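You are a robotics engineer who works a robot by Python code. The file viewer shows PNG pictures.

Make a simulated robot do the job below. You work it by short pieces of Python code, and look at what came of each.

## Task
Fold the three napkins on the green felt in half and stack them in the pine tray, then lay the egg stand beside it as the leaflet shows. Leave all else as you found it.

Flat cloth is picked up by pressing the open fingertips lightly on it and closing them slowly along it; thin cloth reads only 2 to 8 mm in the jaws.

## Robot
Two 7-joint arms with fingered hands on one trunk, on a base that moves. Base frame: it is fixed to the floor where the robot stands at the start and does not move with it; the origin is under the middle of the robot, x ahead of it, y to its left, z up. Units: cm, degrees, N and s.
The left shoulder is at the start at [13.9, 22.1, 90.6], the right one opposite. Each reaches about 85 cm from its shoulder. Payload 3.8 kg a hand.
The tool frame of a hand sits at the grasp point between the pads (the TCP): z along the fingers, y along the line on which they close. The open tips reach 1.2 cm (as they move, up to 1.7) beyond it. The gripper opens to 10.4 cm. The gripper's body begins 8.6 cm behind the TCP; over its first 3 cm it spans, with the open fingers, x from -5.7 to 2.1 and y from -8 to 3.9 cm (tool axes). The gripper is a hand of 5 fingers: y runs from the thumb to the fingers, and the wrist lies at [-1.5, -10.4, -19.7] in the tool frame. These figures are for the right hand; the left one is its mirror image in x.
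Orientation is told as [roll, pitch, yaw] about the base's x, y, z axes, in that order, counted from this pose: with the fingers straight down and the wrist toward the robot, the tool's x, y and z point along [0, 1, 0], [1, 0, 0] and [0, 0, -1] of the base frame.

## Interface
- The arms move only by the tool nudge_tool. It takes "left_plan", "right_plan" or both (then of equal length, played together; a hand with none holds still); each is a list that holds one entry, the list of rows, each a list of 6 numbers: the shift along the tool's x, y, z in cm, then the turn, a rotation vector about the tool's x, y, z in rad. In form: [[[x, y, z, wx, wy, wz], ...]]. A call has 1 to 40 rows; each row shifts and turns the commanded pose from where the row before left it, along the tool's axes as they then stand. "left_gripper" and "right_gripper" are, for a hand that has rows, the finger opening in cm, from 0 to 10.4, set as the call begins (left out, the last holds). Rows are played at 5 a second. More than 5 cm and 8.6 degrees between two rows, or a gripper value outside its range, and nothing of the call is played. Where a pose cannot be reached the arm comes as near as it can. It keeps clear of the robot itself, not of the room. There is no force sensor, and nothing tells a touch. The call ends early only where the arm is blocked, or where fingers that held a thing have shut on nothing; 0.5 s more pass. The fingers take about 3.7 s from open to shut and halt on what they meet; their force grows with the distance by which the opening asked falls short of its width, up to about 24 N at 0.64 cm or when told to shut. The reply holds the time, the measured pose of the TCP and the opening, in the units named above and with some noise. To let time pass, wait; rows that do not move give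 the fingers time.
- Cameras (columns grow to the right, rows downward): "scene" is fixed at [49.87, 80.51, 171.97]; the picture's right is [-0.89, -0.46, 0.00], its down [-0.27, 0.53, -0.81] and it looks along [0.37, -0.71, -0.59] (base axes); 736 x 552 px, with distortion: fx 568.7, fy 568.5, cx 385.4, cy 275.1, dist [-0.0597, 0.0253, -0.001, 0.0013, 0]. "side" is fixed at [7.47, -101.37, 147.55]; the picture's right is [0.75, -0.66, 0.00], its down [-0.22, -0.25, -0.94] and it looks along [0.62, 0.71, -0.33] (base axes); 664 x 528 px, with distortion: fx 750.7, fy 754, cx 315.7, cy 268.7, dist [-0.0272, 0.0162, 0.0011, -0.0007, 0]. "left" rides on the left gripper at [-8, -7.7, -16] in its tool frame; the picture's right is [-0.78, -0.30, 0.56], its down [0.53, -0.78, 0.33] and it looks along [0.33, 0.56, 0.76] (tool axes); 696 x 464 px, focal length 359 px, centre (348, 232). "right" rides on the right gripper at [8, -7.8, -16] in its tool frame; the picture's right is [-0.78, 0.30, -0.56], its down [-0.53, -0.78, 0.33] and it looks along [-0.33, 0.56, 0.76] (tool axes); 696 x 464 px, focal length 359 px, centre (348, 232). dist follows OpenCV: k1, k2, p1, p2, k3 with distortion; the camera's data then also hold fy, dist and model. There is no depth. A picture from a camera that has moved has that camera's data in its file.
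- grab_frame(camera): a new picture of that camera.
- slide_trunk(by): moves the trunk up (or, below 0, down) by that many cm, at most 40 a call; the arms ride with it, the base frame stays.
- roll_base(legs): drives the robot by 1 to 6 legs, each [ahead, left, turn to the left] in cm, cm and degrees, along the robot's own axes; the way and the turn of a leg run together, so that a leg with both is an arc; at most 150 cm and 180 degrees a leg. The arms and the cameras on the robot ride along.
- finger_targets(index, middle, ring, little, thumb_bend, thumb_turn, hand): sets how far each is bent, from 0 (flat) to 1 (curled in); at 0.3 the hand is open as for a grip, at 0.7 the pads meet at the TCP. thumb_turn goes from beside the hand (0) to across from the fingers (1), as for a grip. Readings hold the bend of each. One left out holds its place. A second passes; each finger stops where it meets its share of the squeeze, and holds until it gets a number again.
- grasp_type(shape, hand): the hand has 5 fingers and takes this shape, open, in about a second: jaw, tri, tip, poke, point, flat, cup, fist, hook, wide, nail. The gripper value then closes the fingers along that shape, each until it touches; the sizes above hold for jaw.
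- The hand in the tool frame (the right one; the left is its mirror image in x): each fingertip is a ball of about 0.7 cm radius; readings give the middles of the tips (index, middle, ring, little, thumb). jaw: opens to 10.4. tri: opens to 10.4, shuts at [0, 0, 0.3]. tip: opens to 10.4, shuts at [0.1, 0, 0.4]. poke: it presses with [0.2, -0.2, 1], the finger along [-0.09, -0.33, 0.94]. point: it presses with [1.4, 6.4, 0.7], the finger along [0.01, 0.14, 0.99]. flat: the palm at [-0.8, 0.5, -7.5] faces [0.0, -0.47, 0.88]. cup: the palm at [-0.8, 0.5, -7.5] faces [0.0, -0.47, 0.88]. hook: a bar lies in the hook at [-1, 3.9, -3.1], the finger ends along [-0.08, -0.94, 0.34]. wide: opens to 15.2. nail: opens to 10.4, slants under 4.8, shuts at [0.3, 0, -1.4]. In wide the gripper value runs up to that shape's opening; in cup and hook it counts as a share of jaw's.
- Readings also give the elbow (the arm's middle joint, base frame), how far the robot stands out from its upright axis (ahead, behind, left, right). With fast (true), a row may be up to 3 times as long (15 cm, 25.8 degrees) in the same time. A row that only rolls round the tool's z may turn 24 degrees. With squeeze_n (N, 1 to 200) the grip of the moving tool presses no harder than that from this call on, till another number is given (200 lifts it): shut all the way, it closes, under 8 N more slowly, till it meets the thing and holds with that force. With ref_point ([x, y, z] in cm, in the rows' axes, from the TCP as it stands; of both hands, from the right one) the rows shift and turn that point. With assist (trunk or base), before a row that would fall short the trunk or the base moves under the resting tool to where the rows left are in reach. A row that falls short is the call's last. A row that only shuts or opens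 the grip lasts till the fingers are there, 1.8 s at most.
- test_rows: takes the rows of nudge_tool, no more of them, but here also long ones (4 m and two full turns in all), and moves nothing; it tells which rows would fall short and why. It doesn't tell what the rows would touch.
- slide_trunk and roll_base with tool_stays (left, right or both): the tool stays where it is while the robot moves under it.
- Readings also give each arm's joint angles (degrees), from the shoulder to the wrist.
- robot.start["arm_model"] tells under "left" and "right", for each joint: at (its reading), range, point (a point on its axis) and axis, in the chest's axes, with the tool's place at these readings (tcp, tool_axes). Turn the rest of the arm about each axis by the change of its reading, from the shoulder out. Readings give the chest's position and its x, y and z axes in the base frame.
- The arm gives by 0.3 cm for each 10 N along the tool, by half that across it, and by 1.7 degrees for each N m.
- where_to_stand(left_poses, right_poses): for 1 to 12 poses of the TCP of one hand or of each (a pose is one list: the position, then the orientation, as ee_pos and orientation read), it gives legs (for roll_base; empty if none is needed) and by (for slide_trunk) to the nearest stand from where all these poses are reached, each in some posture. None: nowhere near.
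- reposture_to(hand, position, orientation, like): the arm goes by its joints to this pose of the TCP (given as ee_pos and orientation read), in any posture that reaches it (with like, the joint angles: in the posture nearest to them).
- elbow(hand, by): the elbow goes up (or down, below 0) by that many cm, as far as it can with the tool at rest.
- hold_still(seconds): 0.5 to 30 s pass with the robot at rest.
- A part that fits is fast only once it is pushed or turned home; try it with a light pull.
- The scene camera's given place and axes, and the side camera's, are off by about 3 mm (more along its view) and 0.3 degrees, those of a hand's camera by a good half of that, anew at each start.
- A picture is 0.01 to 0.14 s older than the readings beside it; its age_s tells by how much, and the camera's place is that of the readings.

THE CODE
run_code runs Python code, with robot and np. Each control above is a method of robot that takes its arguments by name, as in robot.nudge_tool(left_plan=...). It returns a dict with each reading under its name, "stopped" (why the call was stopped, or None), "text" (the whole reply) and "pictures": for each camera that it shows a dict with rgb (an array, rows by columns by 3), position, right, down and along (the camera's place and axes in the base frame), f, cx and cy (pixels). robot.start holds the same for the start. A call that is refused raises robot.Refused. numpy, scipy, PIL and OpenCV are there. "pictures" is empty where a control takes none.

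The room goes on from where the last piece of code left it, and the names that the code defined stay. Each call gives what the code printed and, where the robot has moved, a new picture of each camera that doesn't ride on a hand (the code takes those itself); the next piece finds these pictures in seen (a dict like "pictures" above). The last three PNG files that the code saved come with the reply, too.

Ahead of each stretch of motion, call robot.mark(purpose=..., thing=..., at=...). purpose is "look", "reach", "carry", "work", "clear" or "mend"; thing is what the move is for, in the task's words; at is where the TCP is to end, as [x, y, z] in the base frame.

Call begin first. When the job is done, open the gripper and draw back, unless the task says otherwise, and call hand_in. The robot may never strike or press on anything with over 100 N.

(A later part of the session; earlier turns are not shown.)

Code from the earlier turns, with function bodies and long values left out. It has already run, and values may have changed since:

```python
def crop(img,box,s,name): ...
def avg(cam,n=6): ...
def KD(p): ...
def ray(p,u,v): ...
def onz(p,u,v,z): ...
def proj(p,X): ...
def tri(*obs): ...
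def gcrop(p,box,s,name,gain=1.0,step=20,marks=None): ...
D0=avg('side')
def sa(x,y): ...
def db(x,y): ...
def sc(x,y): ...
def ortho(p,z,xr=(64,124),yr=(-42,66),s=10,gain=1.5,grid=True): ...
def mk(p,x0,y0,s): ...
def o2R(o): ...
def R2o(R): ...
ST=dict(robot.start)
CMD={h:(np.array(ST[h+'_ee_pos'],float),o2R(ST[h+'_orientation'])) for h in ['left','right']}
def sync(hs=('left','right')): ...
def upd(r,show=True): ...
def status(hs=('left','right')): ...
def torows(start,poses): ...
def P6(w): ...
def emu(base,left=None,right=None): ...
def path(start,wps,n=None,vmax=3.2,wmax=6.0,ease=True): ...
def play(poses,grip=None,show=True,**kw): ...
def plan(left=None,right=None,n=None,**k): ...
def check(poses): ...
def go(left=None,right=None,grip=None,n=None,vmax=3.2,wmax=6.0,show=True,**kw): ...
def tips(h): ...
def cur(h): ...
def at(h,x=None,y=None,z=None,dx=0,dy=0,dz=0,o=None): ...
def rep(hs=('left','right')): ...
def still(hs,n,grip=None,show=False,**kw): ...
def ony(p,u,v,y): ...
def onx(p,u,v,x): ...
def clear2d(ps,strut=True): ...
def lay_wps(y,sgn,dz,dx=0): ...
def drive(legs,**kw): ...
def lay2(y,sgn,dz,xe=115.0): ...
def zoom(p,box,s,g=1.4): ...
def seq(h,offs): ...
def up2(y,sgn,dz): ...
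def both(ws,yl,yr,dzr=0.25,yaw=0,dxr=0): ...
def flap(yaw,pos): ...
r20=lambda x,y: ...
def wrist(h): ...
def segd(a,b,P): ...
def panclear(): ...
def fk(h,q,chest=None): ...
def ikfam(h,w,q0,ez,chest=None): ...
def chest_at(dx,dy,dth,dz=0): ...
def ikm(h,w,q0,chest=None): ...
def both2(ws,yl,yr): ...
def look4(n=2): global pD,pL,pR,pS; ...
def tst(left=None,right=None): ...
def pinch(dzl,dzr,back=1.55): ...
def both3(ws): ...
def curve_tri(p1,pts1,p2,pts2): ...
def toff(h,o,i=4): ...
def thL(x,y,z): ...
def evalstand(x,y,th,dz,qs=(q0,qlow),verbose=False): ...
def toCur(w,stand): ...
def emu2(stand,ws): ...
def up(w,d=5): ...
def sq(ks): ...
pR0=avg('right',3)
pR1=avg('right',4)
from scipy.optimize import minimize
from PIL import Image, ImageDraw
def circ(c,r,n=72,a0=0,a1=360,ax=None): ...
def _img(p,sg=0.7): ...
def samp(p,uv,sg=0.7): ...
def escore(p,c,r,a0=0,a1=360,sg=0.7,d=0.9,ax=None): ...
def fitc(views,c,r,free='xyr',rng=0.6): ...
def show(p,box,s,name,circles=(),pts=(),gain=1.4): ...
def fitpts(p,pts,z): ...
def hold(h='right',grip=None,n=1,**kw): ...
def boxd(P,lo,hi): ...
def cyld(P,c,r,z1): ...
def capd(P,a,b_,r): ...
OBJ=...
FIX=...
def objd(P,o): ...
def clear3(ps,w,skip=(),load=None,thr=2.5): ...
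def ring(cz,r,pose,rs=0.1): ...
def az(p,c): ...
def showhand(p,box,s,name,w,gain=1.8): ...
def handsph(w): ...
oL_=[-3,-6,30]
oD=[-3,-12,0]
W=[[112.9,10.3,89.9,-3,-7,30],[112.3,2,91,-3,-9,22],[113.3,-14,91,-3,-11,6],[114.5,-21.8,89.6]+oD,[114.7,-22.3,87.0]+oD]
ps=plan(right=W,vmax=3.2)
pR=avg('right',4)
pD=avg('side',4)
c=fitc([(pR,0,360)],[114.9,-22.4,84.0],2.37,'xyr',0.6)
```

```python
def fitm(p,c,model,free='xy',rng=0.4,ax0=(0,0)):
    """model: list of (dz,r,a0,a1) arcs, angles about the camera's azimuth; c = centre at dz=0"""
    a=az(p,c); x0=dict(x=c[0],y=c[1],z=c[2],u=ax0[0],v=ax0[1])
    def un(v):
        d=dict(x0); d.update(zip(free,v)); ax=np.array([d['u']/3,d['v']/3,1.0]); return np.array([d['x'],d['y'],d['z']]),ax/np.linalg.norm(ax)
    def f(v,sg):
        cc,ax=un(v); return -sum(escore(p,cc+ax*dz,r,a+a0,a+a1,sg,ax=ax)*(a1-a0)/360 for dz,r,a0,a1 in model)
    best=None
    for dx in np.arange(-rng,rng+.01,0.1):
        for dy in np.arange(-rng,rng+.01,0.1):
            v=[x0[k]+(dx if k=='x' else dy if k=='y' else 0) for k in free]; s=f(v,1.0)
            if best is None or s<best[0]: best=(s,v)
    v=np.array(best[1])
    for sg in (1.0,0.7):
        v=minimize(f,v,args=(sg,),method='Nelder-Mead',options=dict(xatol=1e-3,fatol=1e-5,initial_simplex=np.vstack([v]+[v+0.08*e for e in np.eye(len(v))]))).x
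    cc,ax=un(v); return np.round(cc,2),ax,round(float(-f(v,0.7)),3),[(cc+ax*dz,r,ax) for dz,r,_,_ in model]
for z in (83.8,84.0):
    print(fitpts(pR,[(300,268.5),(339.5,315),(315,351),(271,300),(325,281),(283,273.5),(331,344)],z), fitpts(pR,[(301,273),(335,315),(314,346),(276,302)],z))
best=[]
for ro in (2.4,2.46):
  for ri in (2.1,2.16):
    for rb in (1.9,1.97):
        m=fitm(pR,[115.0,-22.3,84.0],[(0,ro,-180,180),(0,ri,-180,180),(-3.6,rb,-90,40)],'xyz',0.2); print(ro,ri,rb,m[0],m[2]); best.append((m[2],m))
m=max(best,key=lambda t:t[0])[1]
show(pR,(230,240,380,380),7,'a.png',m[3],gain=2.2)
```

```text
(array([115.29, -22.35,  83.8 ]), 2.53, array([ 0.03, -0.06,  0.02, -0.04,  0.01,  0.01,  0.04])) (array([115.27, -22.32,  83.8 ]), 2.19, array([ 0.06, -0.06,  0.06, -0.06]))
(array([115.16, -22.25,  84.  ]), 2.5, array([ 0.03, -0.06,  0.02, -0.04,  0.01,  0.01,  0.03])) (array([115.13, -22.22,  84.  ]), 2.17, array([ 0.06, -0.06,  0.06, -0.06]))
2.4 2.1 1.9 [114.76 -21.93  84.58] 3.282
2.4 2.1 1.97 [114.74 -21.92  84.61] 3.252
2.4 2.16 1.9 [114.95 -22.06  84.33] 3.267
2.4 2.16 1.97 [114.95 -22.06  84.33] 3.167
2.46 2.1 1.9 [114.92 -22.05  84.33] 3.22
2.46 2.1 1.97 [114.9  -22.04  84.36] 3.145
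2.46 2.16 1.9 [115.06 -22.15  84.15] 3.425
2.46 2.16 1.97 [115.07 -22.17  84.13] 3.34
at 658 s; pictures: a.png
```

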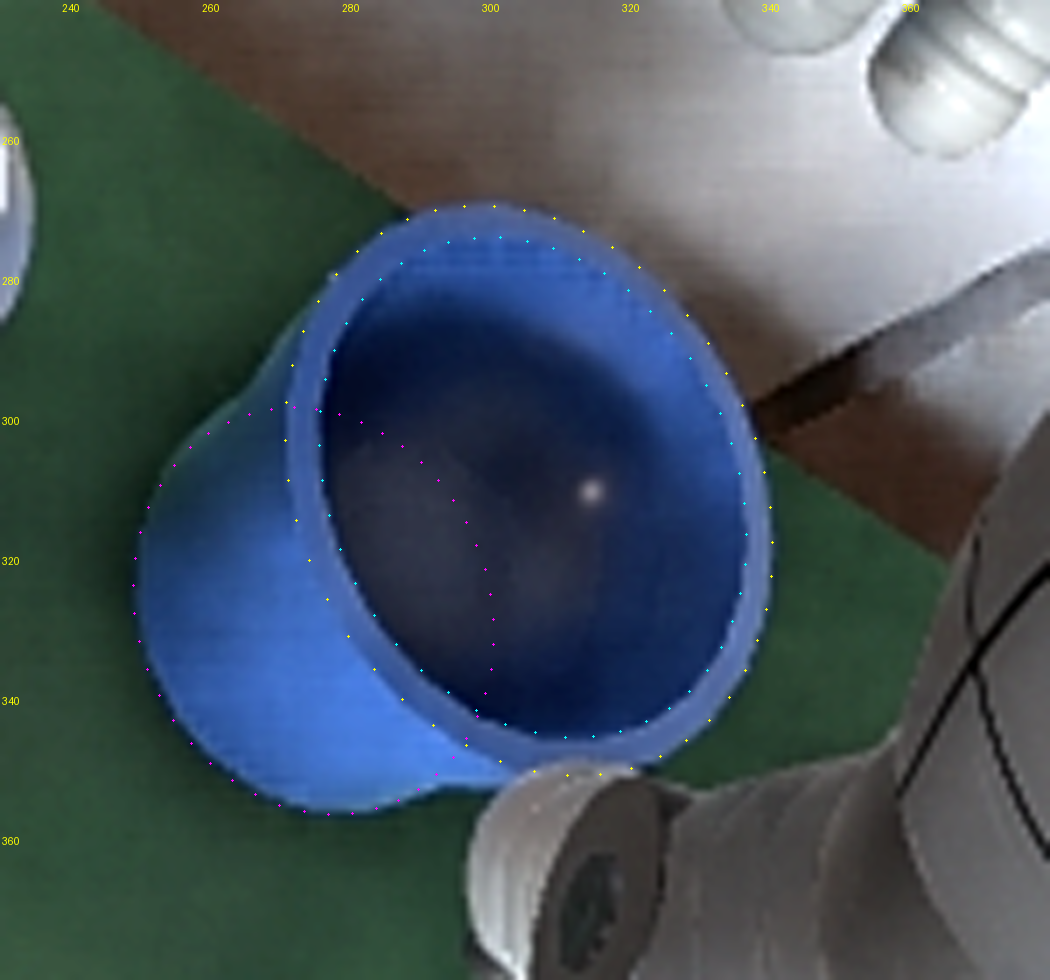

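```python
CUP=[(0,2.48,-180,180),(0,2.17,-180,180),(-3.6,1.92,-90,40)]
for o in [(-3,-8,0),(-3,-10,0),(-3,-10,12),(-3,-10,-10),(0,-10,12),(-3,-12,0),(-3,-12,10),(-3,-9,20)]:
    print(o,clear3([P6([113.7,20.15,86.3,*o])],4.7,thr=3.5),clear3([P6([113.7,20.15,84.4,*o])],5.9,thr=2.5,skip=('board',)),clear3([P6([113.7,20.15,87.2,*o])],5.9,thr=2.5,skip=('board',)))
```

```text
(-3, -8, 0) [(1.7, 'strut', 'wrist', 0), (1.93, 'board', 'thumb', 0), (2.19, 'shelf', 'wrist', 0), (3.06, 'wall', 'finger', 0)] [(2.38, 'felt', 'thumb', 0)] [(0.99, 'strut', 'wrist', 0), (1.29, 'shelf', 'wrist', 0)]
(-3, -10, 0) [(1.83, 'board', 'thumb', 0), (2.44, 'strut', 'wrist', 0), (2.66, 'shelf', 'wrist', 0), (3.23, 'wall', 'finger', 0)] [(2.25, 'felt', 'thumb', 0), (2.5, 'pot', 'curled', 0)] [(1.73, 'strut', 'wrist', 0), (1.77, 'shelf', 'wrist', 0)]
(-3, -10, 12) [(1.83, 'board', 'thumb', 0), (2.29, 'strut', 'wrist', 0), (2.65, 'shelf', 'wrist', 0), (3.17, 'wall', 'finger', 0)] [(2.25, 'felt', 'thumb', 0)] [(1.59, 'strut', 'wrist', 0), (1.75, 'shelf', 'wrist', 0)]
(-3, -10, -10) [(1.83, 'board', 'thumb', 0), (2.65, 'strut', 'finger', 0), (2.66, 'shelf', 'wrist', 0), (3.08, 'wall', 'finger', 0)] [(2.25, 'felt', 'thumb', 0)] [(1.76, 'shelf', 'wrist', 0), (2.29, 'strut', 'finger', 0)]
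(0, -10, 12) [(1.82, 'board', 'thumb', 0), (2.44, 'strut', 'finger', 0), (2.71, 'shelf', 'wrist', 0), (3.12, 'wall', 'finger', 0), (3.43, 'pot', 'curled', 0)] [(2.25, 'felt', 'thumb', 0), (2.32, 'pot', 'curled', 0)] [(1.81, 'shelf', 'wrist', 0), (1.81, 'strut', 'wrist', 0)]
(-3, -12, 0) [(1.72, 'board', 'thumb', 0), (2.83, 'strut', 'finger', 0), (3.2, 'shelf', 'wrist', 0), (3.32, 'wall', 'finger', 0)] [(2.13, 'felt', 'thumb', 0), (2.48, 'pot', 'curled', 0)] [(2.31, 'shelf', 'wrist', 0), (2.43, 'strut', 'finger', 0)]
(-3, -12, 10) [(1.72, 'board', 'thumb', 0), (2.82, 'strut', 'finger', 0), (3.17, 'shelf', 'wrist', 0), (3.25, 'wall', 'finger', 0)] [(2.13, 'felt', 'thumb', 0)] [(2.28, 'shelf', 'wrist', 0), (2.32, 'strut', 'wrist', 0)]
(-3, -9, 20) [(1.88, 'board', 'thumb', 0), (2.15, 'strut', 'palm', 0), (2.42, 'shelf', 'wrist', 0), (3.13, 'wall', 'finger', 0)] [(2.31, 'felt', 'thumb', 0)] [(1.52, 'shelf', 'wrist', 0), (1.55, 'strut', 'wrist', 0)]
at 658 s; pictures: none, as the robot has not moved
```

```python
oD=[-3,-10,0]
go(right=[[115.1,-22.12,85.8]+oD,[115.1,-22.12,83.3]+oD],vmax=1.4,grip=6.3)
avg('right',1); pRa=avg('right',3)
CUPH=[(0,2.48,-180,0),(0,2.17,-180,0),(0,2.17,0,60),(-3.6,1.92,-90,30)]
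m=fitm(pRa,[115.12,-22.2,84.05],CUPH,'xyz',0.3); print(m[:3],tips('right')[[0,1,4]])
show(pRa,(250,220,410,390),6,'a.png',m[3],gain=2)
```

```text
t 659.3 stopped None base [38.51, 22.14, 21.0]
  right [115.12 -22.23  83.3 ] [ -3.1 -10.3   0.1] w 6.38 err [ 0.02 -0.11  0.  ] elbow [ 69.99 -19.49 110.61]
(array([115.09, -22.21,  83.99]), array([0., 0., 1.]), 1.9) [[118.99 -21.39  83.56]
 [119.01 -23.04  83.67]
 [111.38 -22.24  82.35]]
at 659 s; pictures: scene, side, a.png
```

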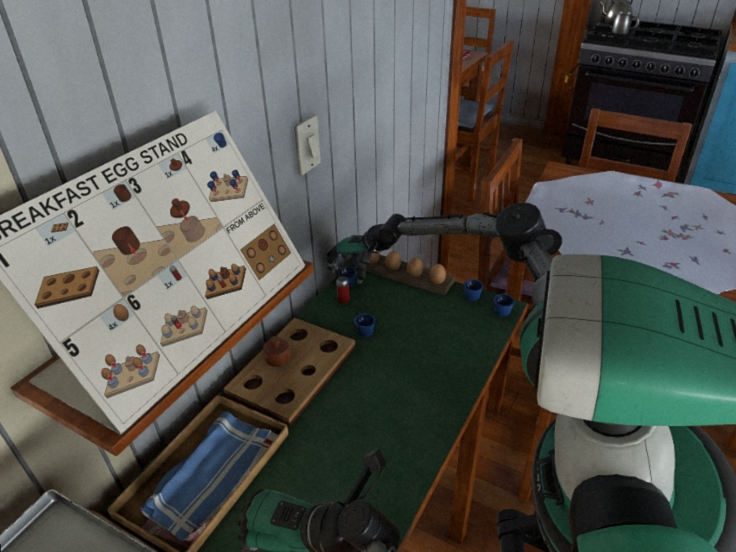

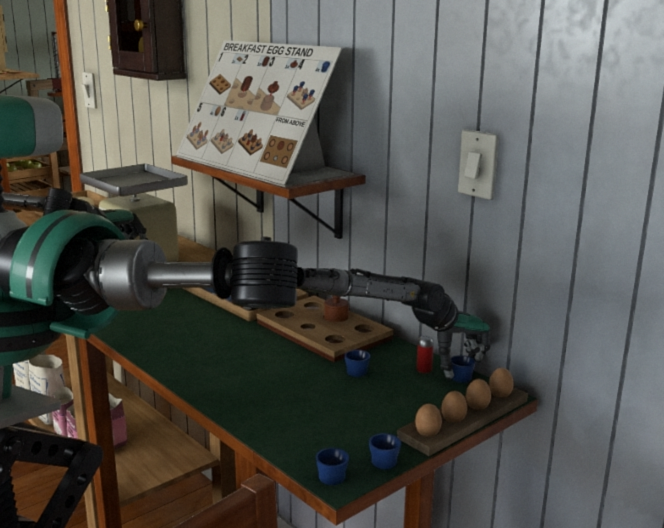

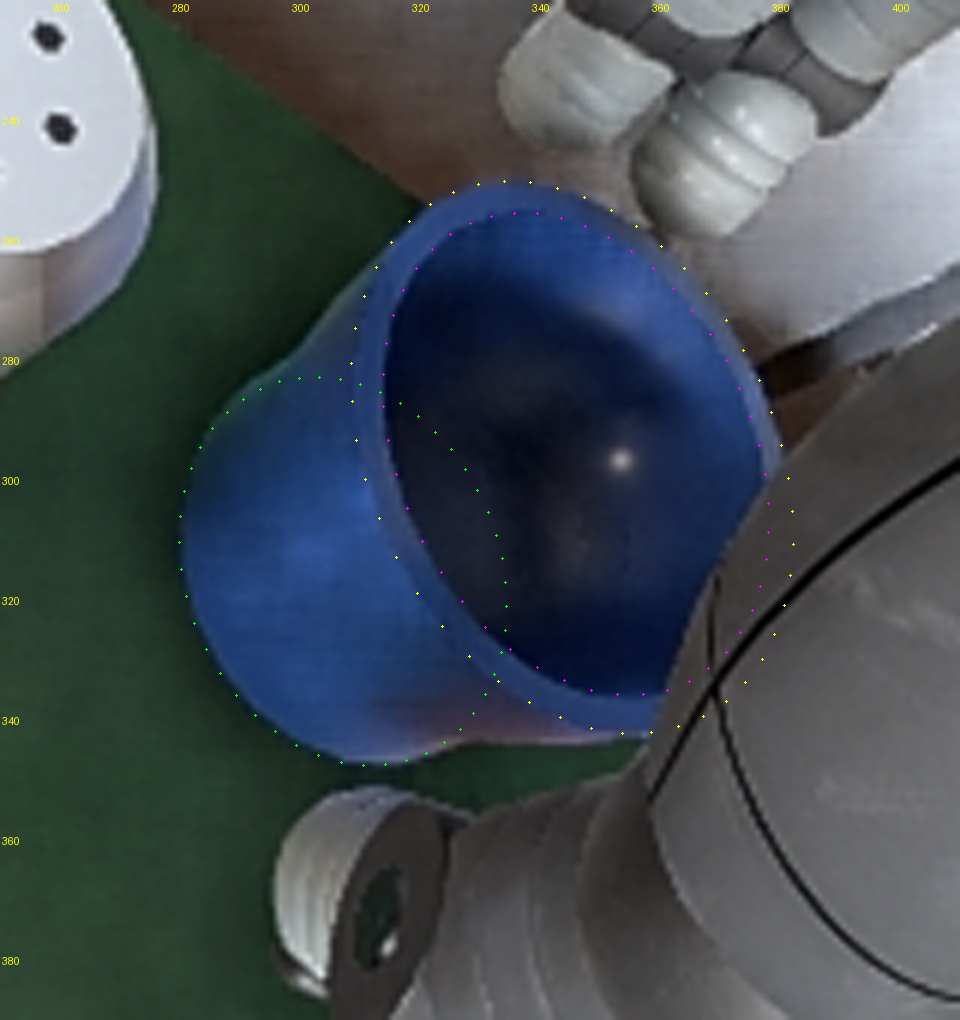

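```python
hold(grip=0,n=1,squeeze_n=7)
print(ST['right_fingertips'],ST['right_width'])
avg('right',1); pR=avg('right',3)
CUPH=[(0,2.48,-180,0),(0,2.17,-180,0),(0,2.17,0,45),(-3.6,1.92,-90,10)]
m=fitm(pR,[115.12,-22.2,84.0],CUPH,'xyzuv',0.3); print(m[:3],np.degrees(m[1][:2]),tips('right')[[0,1,4]])
show(pR,(250,220,410,390),6,'a.png',m[3],gain=2)
```

```text
t 661.2 stopped None base [38.51, 22.14, 21.0]
  right [115.12 -22.22  83.31] [ -3.1 -10.3   0. ] w 3.95 err [ 0.02 -0.1   0.01] elbow [ 69.99 -19.49 110.61]
[[0.9, 2.52, 0.4], [-0.93, 2.51, 0.34], [-2.43, -0.71, -6.0], [-3.6, -0.76, -6.62], [-0.1, -3.08, 0.3]] 3.95
(array([115.11, -22.27,  83.88]), array([-0.04, -0.03,  1.  ]), 1.953) [-2.01 -1.65] [[117.68 -21.34  83.32]
 [117.64 -23.17  83.47]
 [112.14 -22.34  82.47]]
at 661 s; pictures: scene, side, a.png
```

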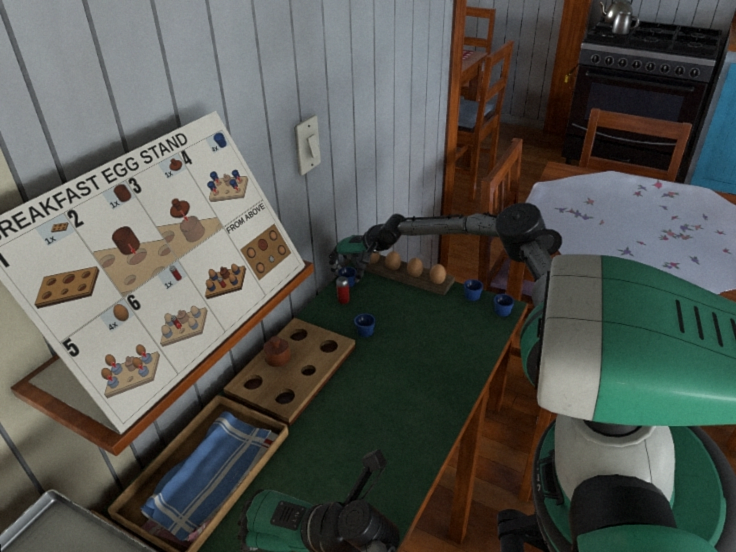

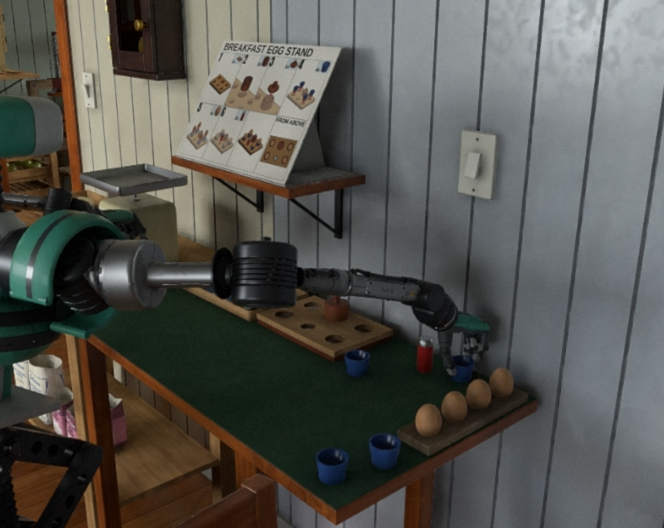

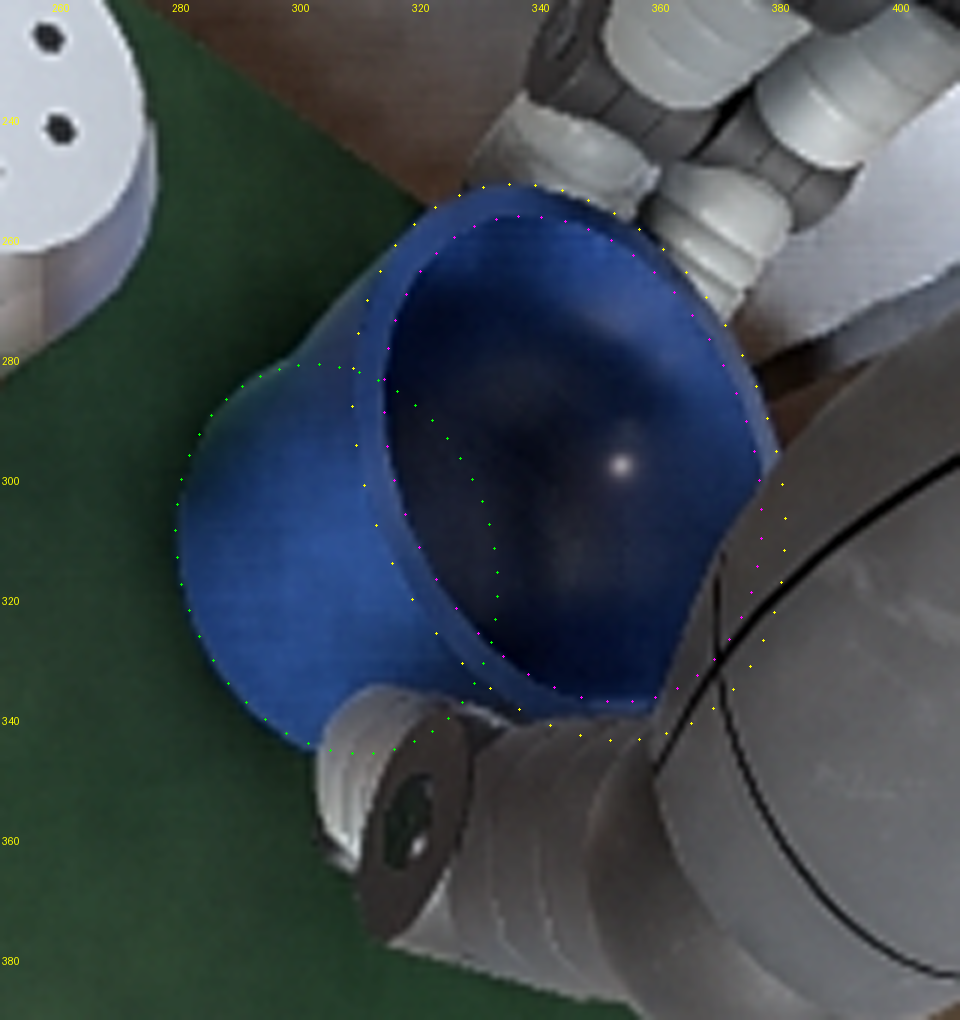

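```python
del OBJ['D']
def cupload(c,pose): return ring([c[0],c[1],c[2]-3.6],1.92,pose)+ring([c[0],c[1],c[2]-0.8],2.45,pose)
ld=cupload([115.15,-22.2,83.95],CMD['right'])
oF=[-3,-10,5]
W=[[114.9,-22.3,87]+oD,[112,-20.3,91.0]+oD,[107,-10,91.2,-3,-10,2],[104.3,6,88.8]+oF,[106,17.8,87.2]+oF,[110.5,20.2,86.5]+oF,[113.55,20.25,86.3]+oF]
ps=plan(right=W,vmax=3.3)
print(len(ps['right']),clear3(ps['right'][2:],4.3,load=ld),check(ps))
```

```text
25 [(0.5, 'board', 'load', 22), (0.87, 'shaker', 'load', 4), (2.03, 'wall', 'finger', 0), (2.23, 'felt', 'load', 0), (2.38, 'strut', 'wrist', 22), (2.49, 'pot', 'finger', 15)] True
at 661 s; pictures: scene, side
```

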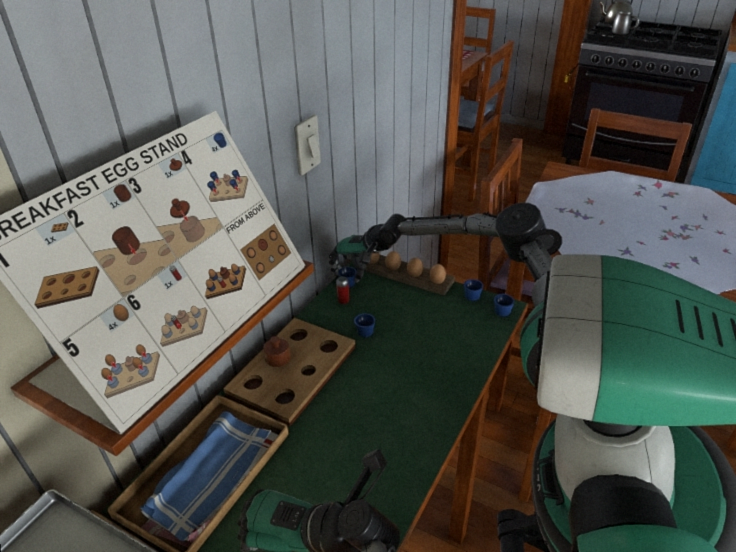

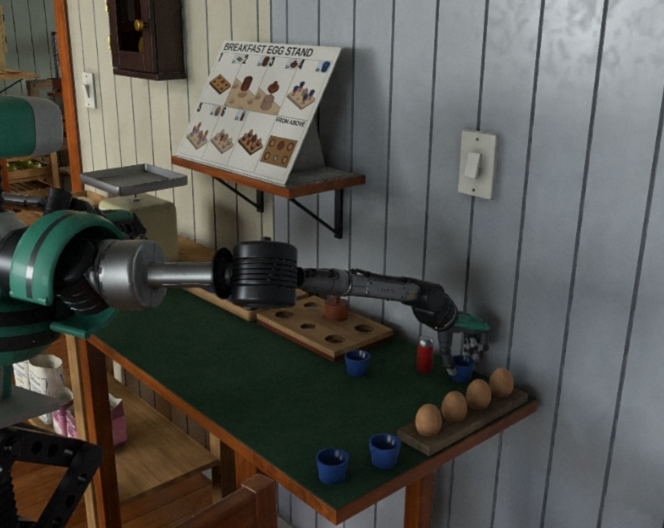

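```python
robot.mark(purpose='carry',thing='egg cup',at=[113.6,20.2,84.45])
W=[[114.7,-22.5,87.2]+oD,[111.3,-21.3,91.6]+oD,[106.5,-11,91.6,-3,-10,2],[104.2,6,88.9]+oF,[105.8,17.8,87.3]+oF,[110.5,20.2,86.6]+oF,[113.55,20.25,86.35]+oF]
ps=plan(right=W,vmax=3.3)
print(len(ps['right']),clear3(ps['right'][2:],4.3,load=ld))
assert check(ps); play(ps)
avg('right',1); pR=avg('right',4); pS=avg('scene',4); pD=avg('side',8)
print(ST['right_fingertips'],ST['right_joint angles'])
p0=np.array(ST['right_ee_pos'])
m=fitm(pR,p0+[0,0,0.62],CUPH,'xyzuv',0.3); print(m[:3],np.degrees(m[1][:2]),'foot',m[3][-1][0])
a=az(pR,(113.6,20.2))
h=fitc([(pR,a-100,a+35)],[113.65,20.2,82.75],2.12,'xy',0.4); print('hole',h)
n_=fitc([(pR,-70,130)],[105.25,20.25,82.75],2.12,'xyr',0.4); print('NL',n_)
show(pR,(150,200,410,464),4,'a.png',m[3]+[(h[0],h[1]),(n_[0],n_[1])],gain=1.6)
I1=show(pD,(285,270,345,325),9,None,[],gain=2.0); I2=show(D0,(285,270,345,325),9,None,[],gain=2.0)
Image.fromarray(np.hstack([np.array(I1),np.array(I2)])).save('b.png')
```

```text
26 [(0.55, 'board', 'load', 23), (1.68, 'shaker', 'load', 5), (2.09, 'wall', 'finger', 0), (2.1, 'felt', 'load', 0), (2.34, 'strut', 'wrist', 23)]
t 666.9 stopped None base [38.51, 22.14, 21.0]
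  right [113.53  20.18  86.33] [-3.  -9.8  5.2] w 3.84 err [-0.02 -0.07 -0.02] elbow [ 79.6   -4.   117.12]
[[0.9, 2.52, 0.4], [-0.96, 2.55, 0.38], [-2.52, -0.36, -6.61], [-3.66, -0.47, -6.91], [-0.1, -3.08, 0.3]] [-49.4, 139.8, 42.2, 87.0, 61.3, -44.8, 80.2]
(array([113.47,  20.15,  86.91]), array([-0.03, -0.01,  1.  ]), 2.743) [-1.55 -0.75] foot [113.56  20.2   83.31]
hole (array([113.97,  19.8 ,  82.75]), 2.12, 2.73)
NL (array([105.27,  20.14,  82.75]), 2.12, 1.43)
at 667 s; pictures: scene, side, a.png, b.png
```

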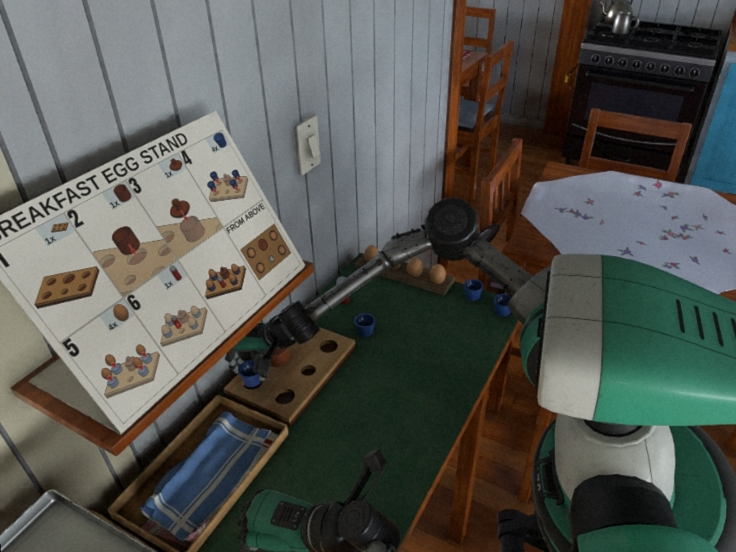

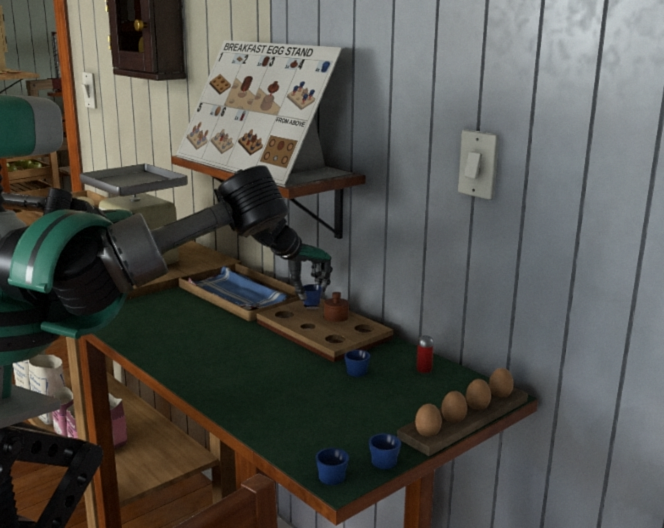

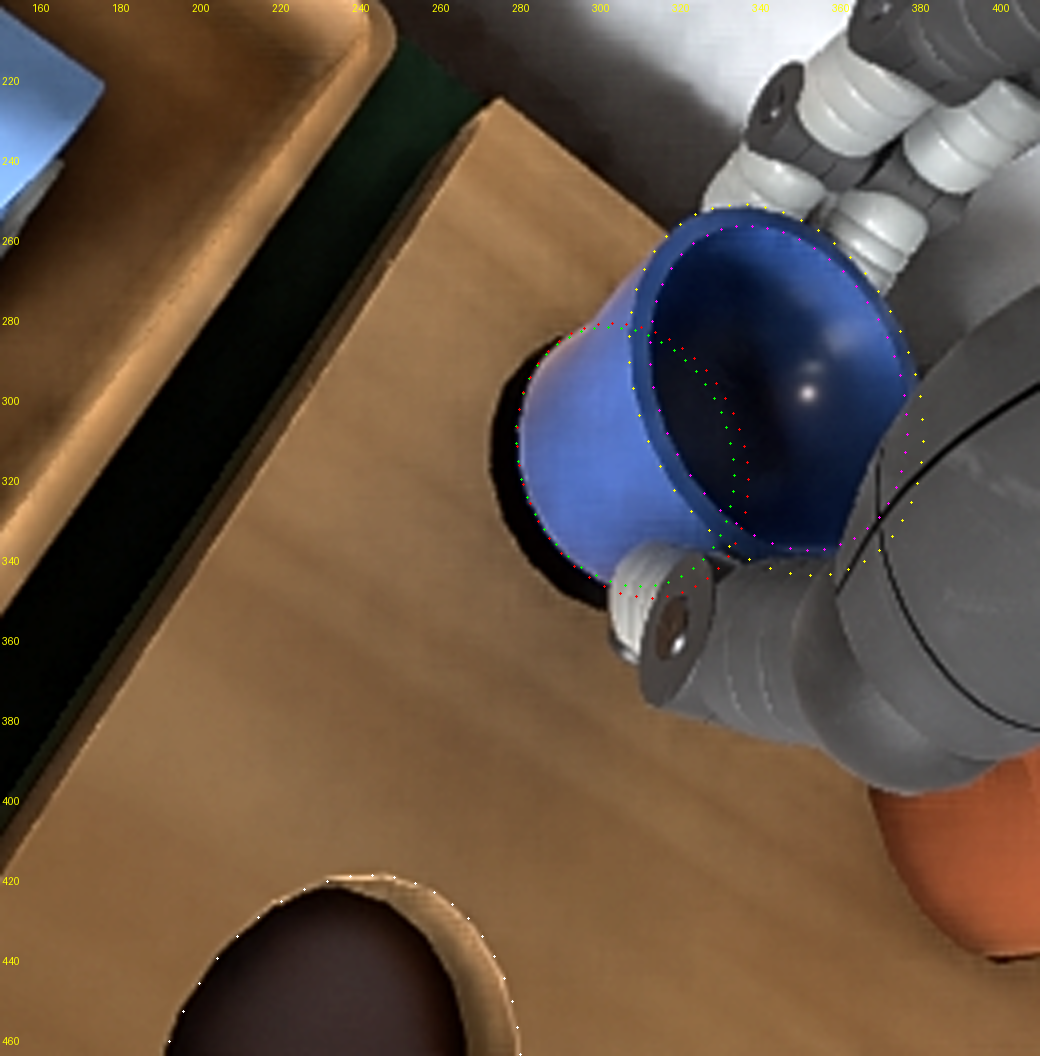

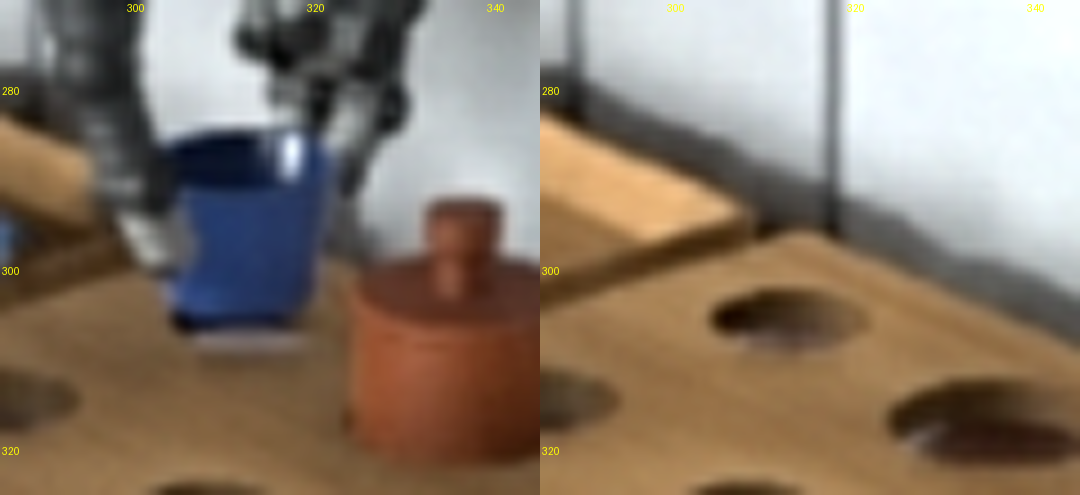

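```python
def fithole(p,c,r,a0,a1,rng=0.5):
    a=az(p,c)
    def f(v,sg):
        uv=proj(p,circ([v[0],v[1],c[2]],r,60,a+a0,a+a1)); ce=proj(p,[v[0],v[1],c[2]])[0]
        t=np.gradient(uv,axis=0); n=np.c_[t[:,1],-t[:,0]]; n/=np.linalg.norm(n,axis=1)[:,None]; n*=np.sign(((uv-ce)*n).sum(1))[:,None]
        o,i=samp(p,uv+n,sg),samp(p,uv-n,sg); return -np.mean((o[:,0]-i[:,0])*(o[:,0]>o[:,2]))
    g=[(f([c[0]+dx,c[1]+dy],1.0),c[0]+dx,c[1]+dy) for dx in np.arange(-rng,rng+.01,.1) for dy in np.arange(-rng,rng+.01,.1)]
    v=np.array(min(g)[1:]); s=minimize(f,v,args=(0.7,),method='Nelder-Mead',options=dict(xatol=1e-3,initial_simplex=np.vstack([v,v+[.06,0],v+[0,.06]])))
    return np.round([s.x[0],s.x[1],c[2]],2),r,round(float(-s.fun),2)
h=fithole(pR,[113.65,20.1,82.75],2.12,-75,35); print(h)
d=np.array([0.14,-0.14]); 
assert np.linalg.norm(h[0][:2]-m[3][-1][0][:2]-d)<0.15
tx,ty=CMD['right'][0][:2]+d
go(right=[[tx,ty,86.0]+oF,[tx,ty,85.1]+oF],vmax=0.5)
print(ST['right_fingertips'])
```

```text
(array([113.58,  20.08,  82.75]), 2.12, 4.92)
t 668.2 stopped None base [38.51, 22.14, 21.0]
  right [113.72  20.02  85.1 ] [-3.2 -9.9  5.2] w 3.88 err [ 0.03 -0.09  0.  ] elbow [ 79.9   -3.7  116.61]
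[[0.9, 2.52, 0.4], [-0.96, 2.55, 0.38], [-2.52, -0.36, -6.61], [-3.66, -0.47, -6.91], [-0.1, -3.08, 0.3]]
at 668 s; pictures: scene, side
```

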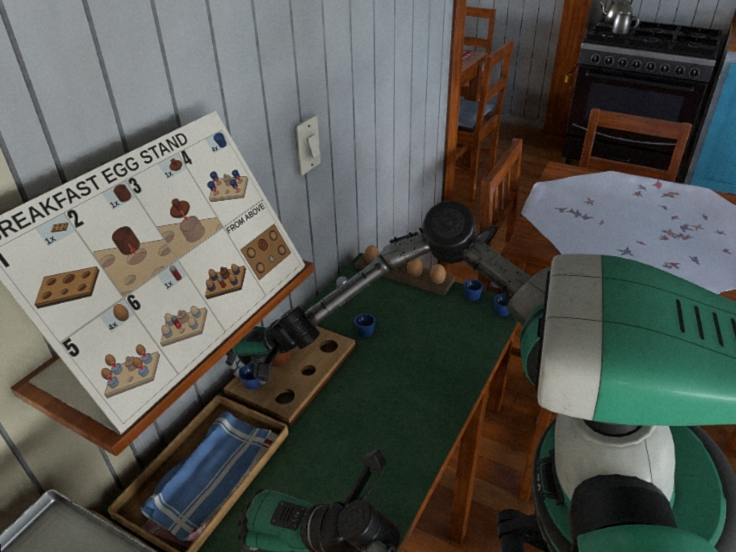

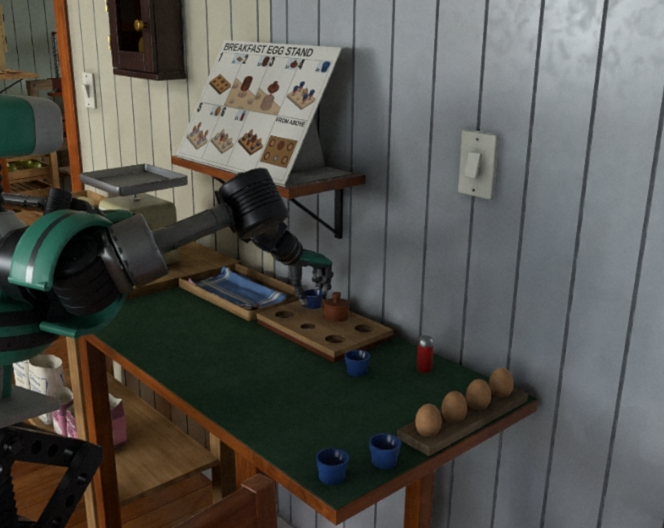

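```python
go(right=[[tx,ty,84.5]+oF],n=3)
robot.mark(purpose='clear',thing='egg cup',at=[110,20,87])
go(right=[[tx,ty,84.75]+oF],n=4,grip=6.0); print(ST['right_fingertips'])
OBJ['cFL']=[('cyl',(113.6,20.08),2.48,85.15)]
oC=[-3,-7,0]
W=[[tx-0.2,ty,86.6]+oF,[109,19.6,87.4]+oF,[104,14,88.2,-3,-9,3],[102,-2,88]+oC,[101.6,-7.55,86.7]+oC]
ps=plan(right=W,vmax=3.3)
print(len(ps['right']),clear3(ps['right'],6.2)); assert check(ps)
robot.mark(purpose='reach',thing='egg cup',at=[101.7,-7.6,83.4])
play(ps,grip=6.3)
avg('right',1); pR=avg('right',4); pS=avg('scene',4); pD=avg('side',8)
m=fitm(pR,[101.7,-7.65,84.0],CUP,'xyz',0.6); print(m[:3])
show(pR,(0,0,696,464),2,'a.png',m[3],gain=1.5)
show(pD,(285,270,375,335),10,'b.png',gain=2)
```

```text
t 669.3 stopped None base [38.51, 22.14, 21.0]
  right [113.7  20.   84.5] [-3.2 -9.9  5.2] w 3.88 err [ 0.01 -0.11  0.  ] elbow [ 79.98  -3.6  116.4 ]
t 671.4 stopped None base [38.51, 22.14, 21.0]
  right [113.64  20.02  84.71] [-3.2 -9.9  5.2] w 6.31 err [-0.05 -0.09 -0.04] elbow [ 80.01  -3.71 116.4 ]
[[0.95, 3.73, 0.4], [-0.85, 3.74, 0.37], [-2.53, -0.8, -5.54], [-3.6, -0.79, -6.13], [0.01, -4.14, 0.32]]
16 [(0.33, 'cFL', 'thumb', 0), (0.61, 'board', 'thumb', 0), (1.66, 'C', 'thumb', 15), (2.14, 'shelf', 'wrist', 2), (2.3, 'strut', 'wrist', 1), (2.49, 'wall', 'finger', 0)]
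t 675.1 stopped None base [38.51, 22.14, 21.0]
  right [101.61  -7.61  86.73] [-3.  -6.9  0. ] w 6.27 err [ 0.01 -0.06  0.03] elbow [ 60.   -22.59  98.8 ]
(array([101.48,  -7.58,  84.07]), array([0., 0., 1.]), 3.463)
at 675 s; pictures: scene, side, a.png, b.png
```

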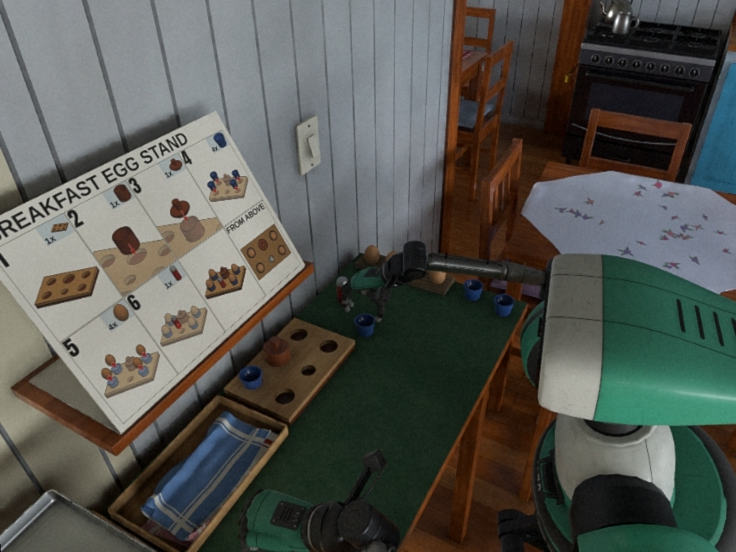

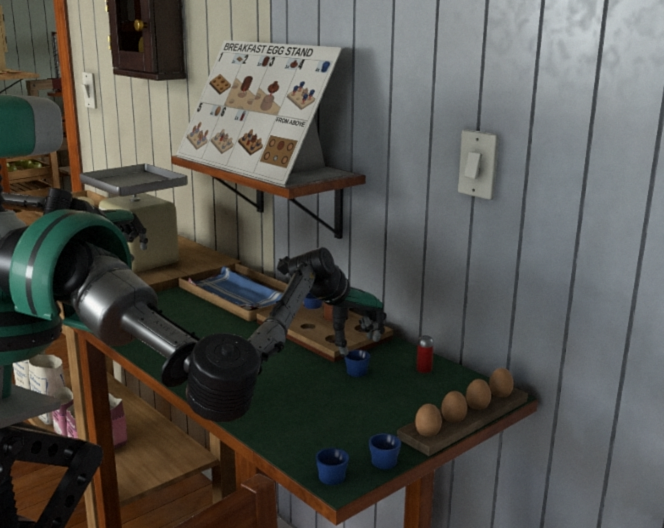

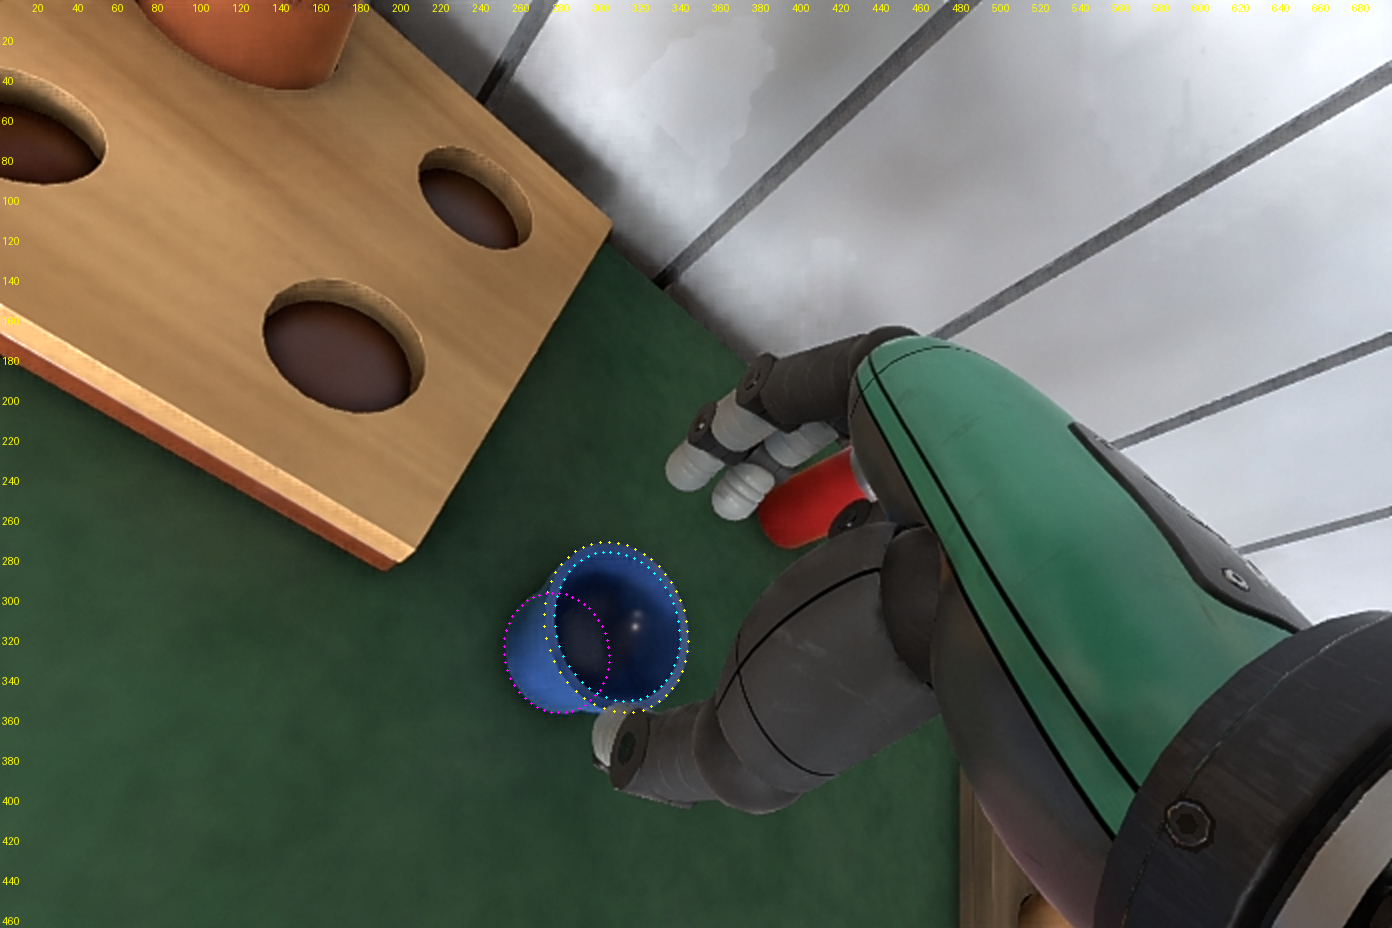

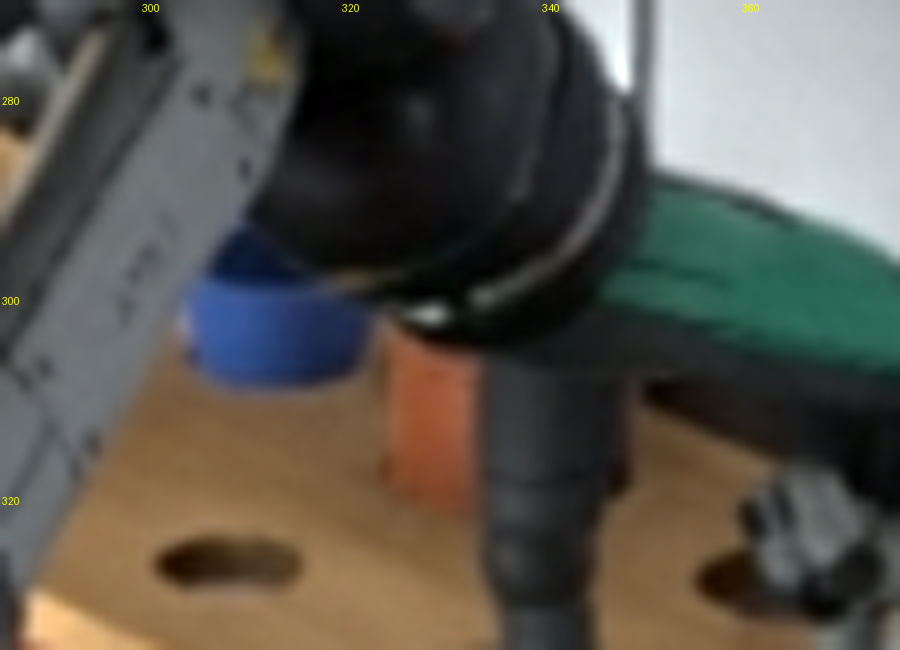

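```python
print(fitc([(pR,0,360)],[113.8,2.8,82.75],2.12,'xyr',0.5),fitc([(pR,0,360)],[105.3,2.9,82.75],2.12,'xyr',0.5))
def descend_grip(c,o,zt,w=6.3,sq=7):
    go(right=[[c[0],c[1]+0.06,zt+2.2]+o,[c[0],c[1]+0.06,zt]+o],vmax=1.4,grip=w)
    avg('right',1); p=avg('right',2)
    m=fitm(p,[c[0],c[1],84.0],CUPH,'xyz',0.4); off=m[0][:2]-np.array(ST['right_ee_pos'][:2]); print('before',m[:3],off)
    if np.linalg.norm(off)>0.35 or m[2]<1.2: 
        show(p,(200,180,460,440),4,'a.png',m[3],gain=2); raise Exception('cup not centred')
    hold(grip=0,n=1,squeeze_n=sq); print(ST['right_fingertips'],ST['right_width'])
    avg('right',1); p=avg('right',2)
    m=fitm(p,m[0],CUPH,'xyzuv',0.3); print('held',m[0],m[2],np.degrees(m[1][:2]))
    return m,p
m,p=descend_grip((101.53,-7.6),oC,83.42)
assert np.abs(np.degrees(m[1][:2])).max()<5 and ST['right_width']>3.3
del OBJ['C']; ld=cupload(m[0],CMD['right'])
oG=[-3,-7,8]
W=[[101.8,-7.3,86.2]+oC,[106,-2.5,87.6,-3,-7,4],[111.5,2.2,86.9]+oG,[113.55,2.95,86.45]+oG]
ps=plan(right=W,vmax=2.6)
print(len(ps['right']),clear3(ps['right'][2:],4.3,load=ld)); assert check(ps)
robot.mark(purpose='carry',thing='egg cup',at=[113.55,2.9,84.6])
play(ps)
def over_hole(hc,name='a.png'):
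    global pR,pS,pD
    avg('right',1); pR=avg('right',4); pD=avg('side',8)
    p0=np.array(ST['right_ee_pos'])
    m=fitm(pR,p0+[0,0,0.55],CUPH,'xyzuv',0.3); print(m[0],m[2],np.degrees(m[1][:2]),'foot',m[3][-1][0])
    h=fithole(pR,[hc[0],hc[1],82.75],2.12,-75,35); print('hole',h,'d',h[0][:2]-m[3][-1][0][:2])
    show(pR,(230,220,410,400),5,name,m[3]+[(h[0],h[1])],gain=1.6)
    u,v=np.round(proj(pD,[hc[0]-0.5,hc[1],83.5])[0]).astype(int); bx=(u-30,v-30,u+30,v+25)
    I1=show(pD,bx,9,None,[],gain=2.0); I2=show(D0,bx,9,None,[],gain=2.0)
    Image.fromarray(np.hstack([np.array(I1),np.array(I2)])).save('b.png')
    return m,h
m,h=over_hole((113.55,2.9))
```

```text
(array([113.89,   2.65,  82.75]), 2.14, 1.83) (array([105.35,   2.76,  82.75]), 2.14, 1.98)
t 676.3 stopped None base [38.51, 22.14, 21.0]
  right [101.52  -7.62  83.44] [-3.  -6.9  0. ] w 6.27 err [-0.01 -0.08  0.02] elbow [ 59.41 -22.51  97.99]
before (array([101.44,  -7.6 ,  84.09]), array([0., 0., 1.]), 1.789) [-0.08  0.02]
t 678.0 stopped None base [38.51, 22.14, 21.0]
  right [101.52  -7.63  83.45] [-3.  -6.9  0. ] w 4.03 err [-0.01 -0.09  0.03] elbow [ 59.41 -22.51  97.99]
[[0.91, 2.54, 0.41], [-0.9, 2.65, 0.36], [-2.47, -0.68, -5.98], [-3.64, -0.75, -6.62], [0.06, -2.92, 0.25]] 4.03
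held [101.65  -7.66  83.92] 1.92 [-1.67 -1.08]
11 [(0.5, 'board', 'load', 8)]
t 680.7 stopped None base [38.51, 22.14, 21.0]
  right [113.51   2.9   86.45] [-2.9 -7.   7.8] w 4.03 err [-0.04 -0.05  0.  ] elbow [ 73.91 -14.6  116.01]
[113.54   2.88  86.99] 2.458 [-1.16 -1.73] foot [113.61   2.99  83.39]
hole (array([113.52,   3.04,  82.75]), 2.12, 4.71) d [-0.09  0.05]
at 681 s; pictures: scene, side, a.png, b.png
```

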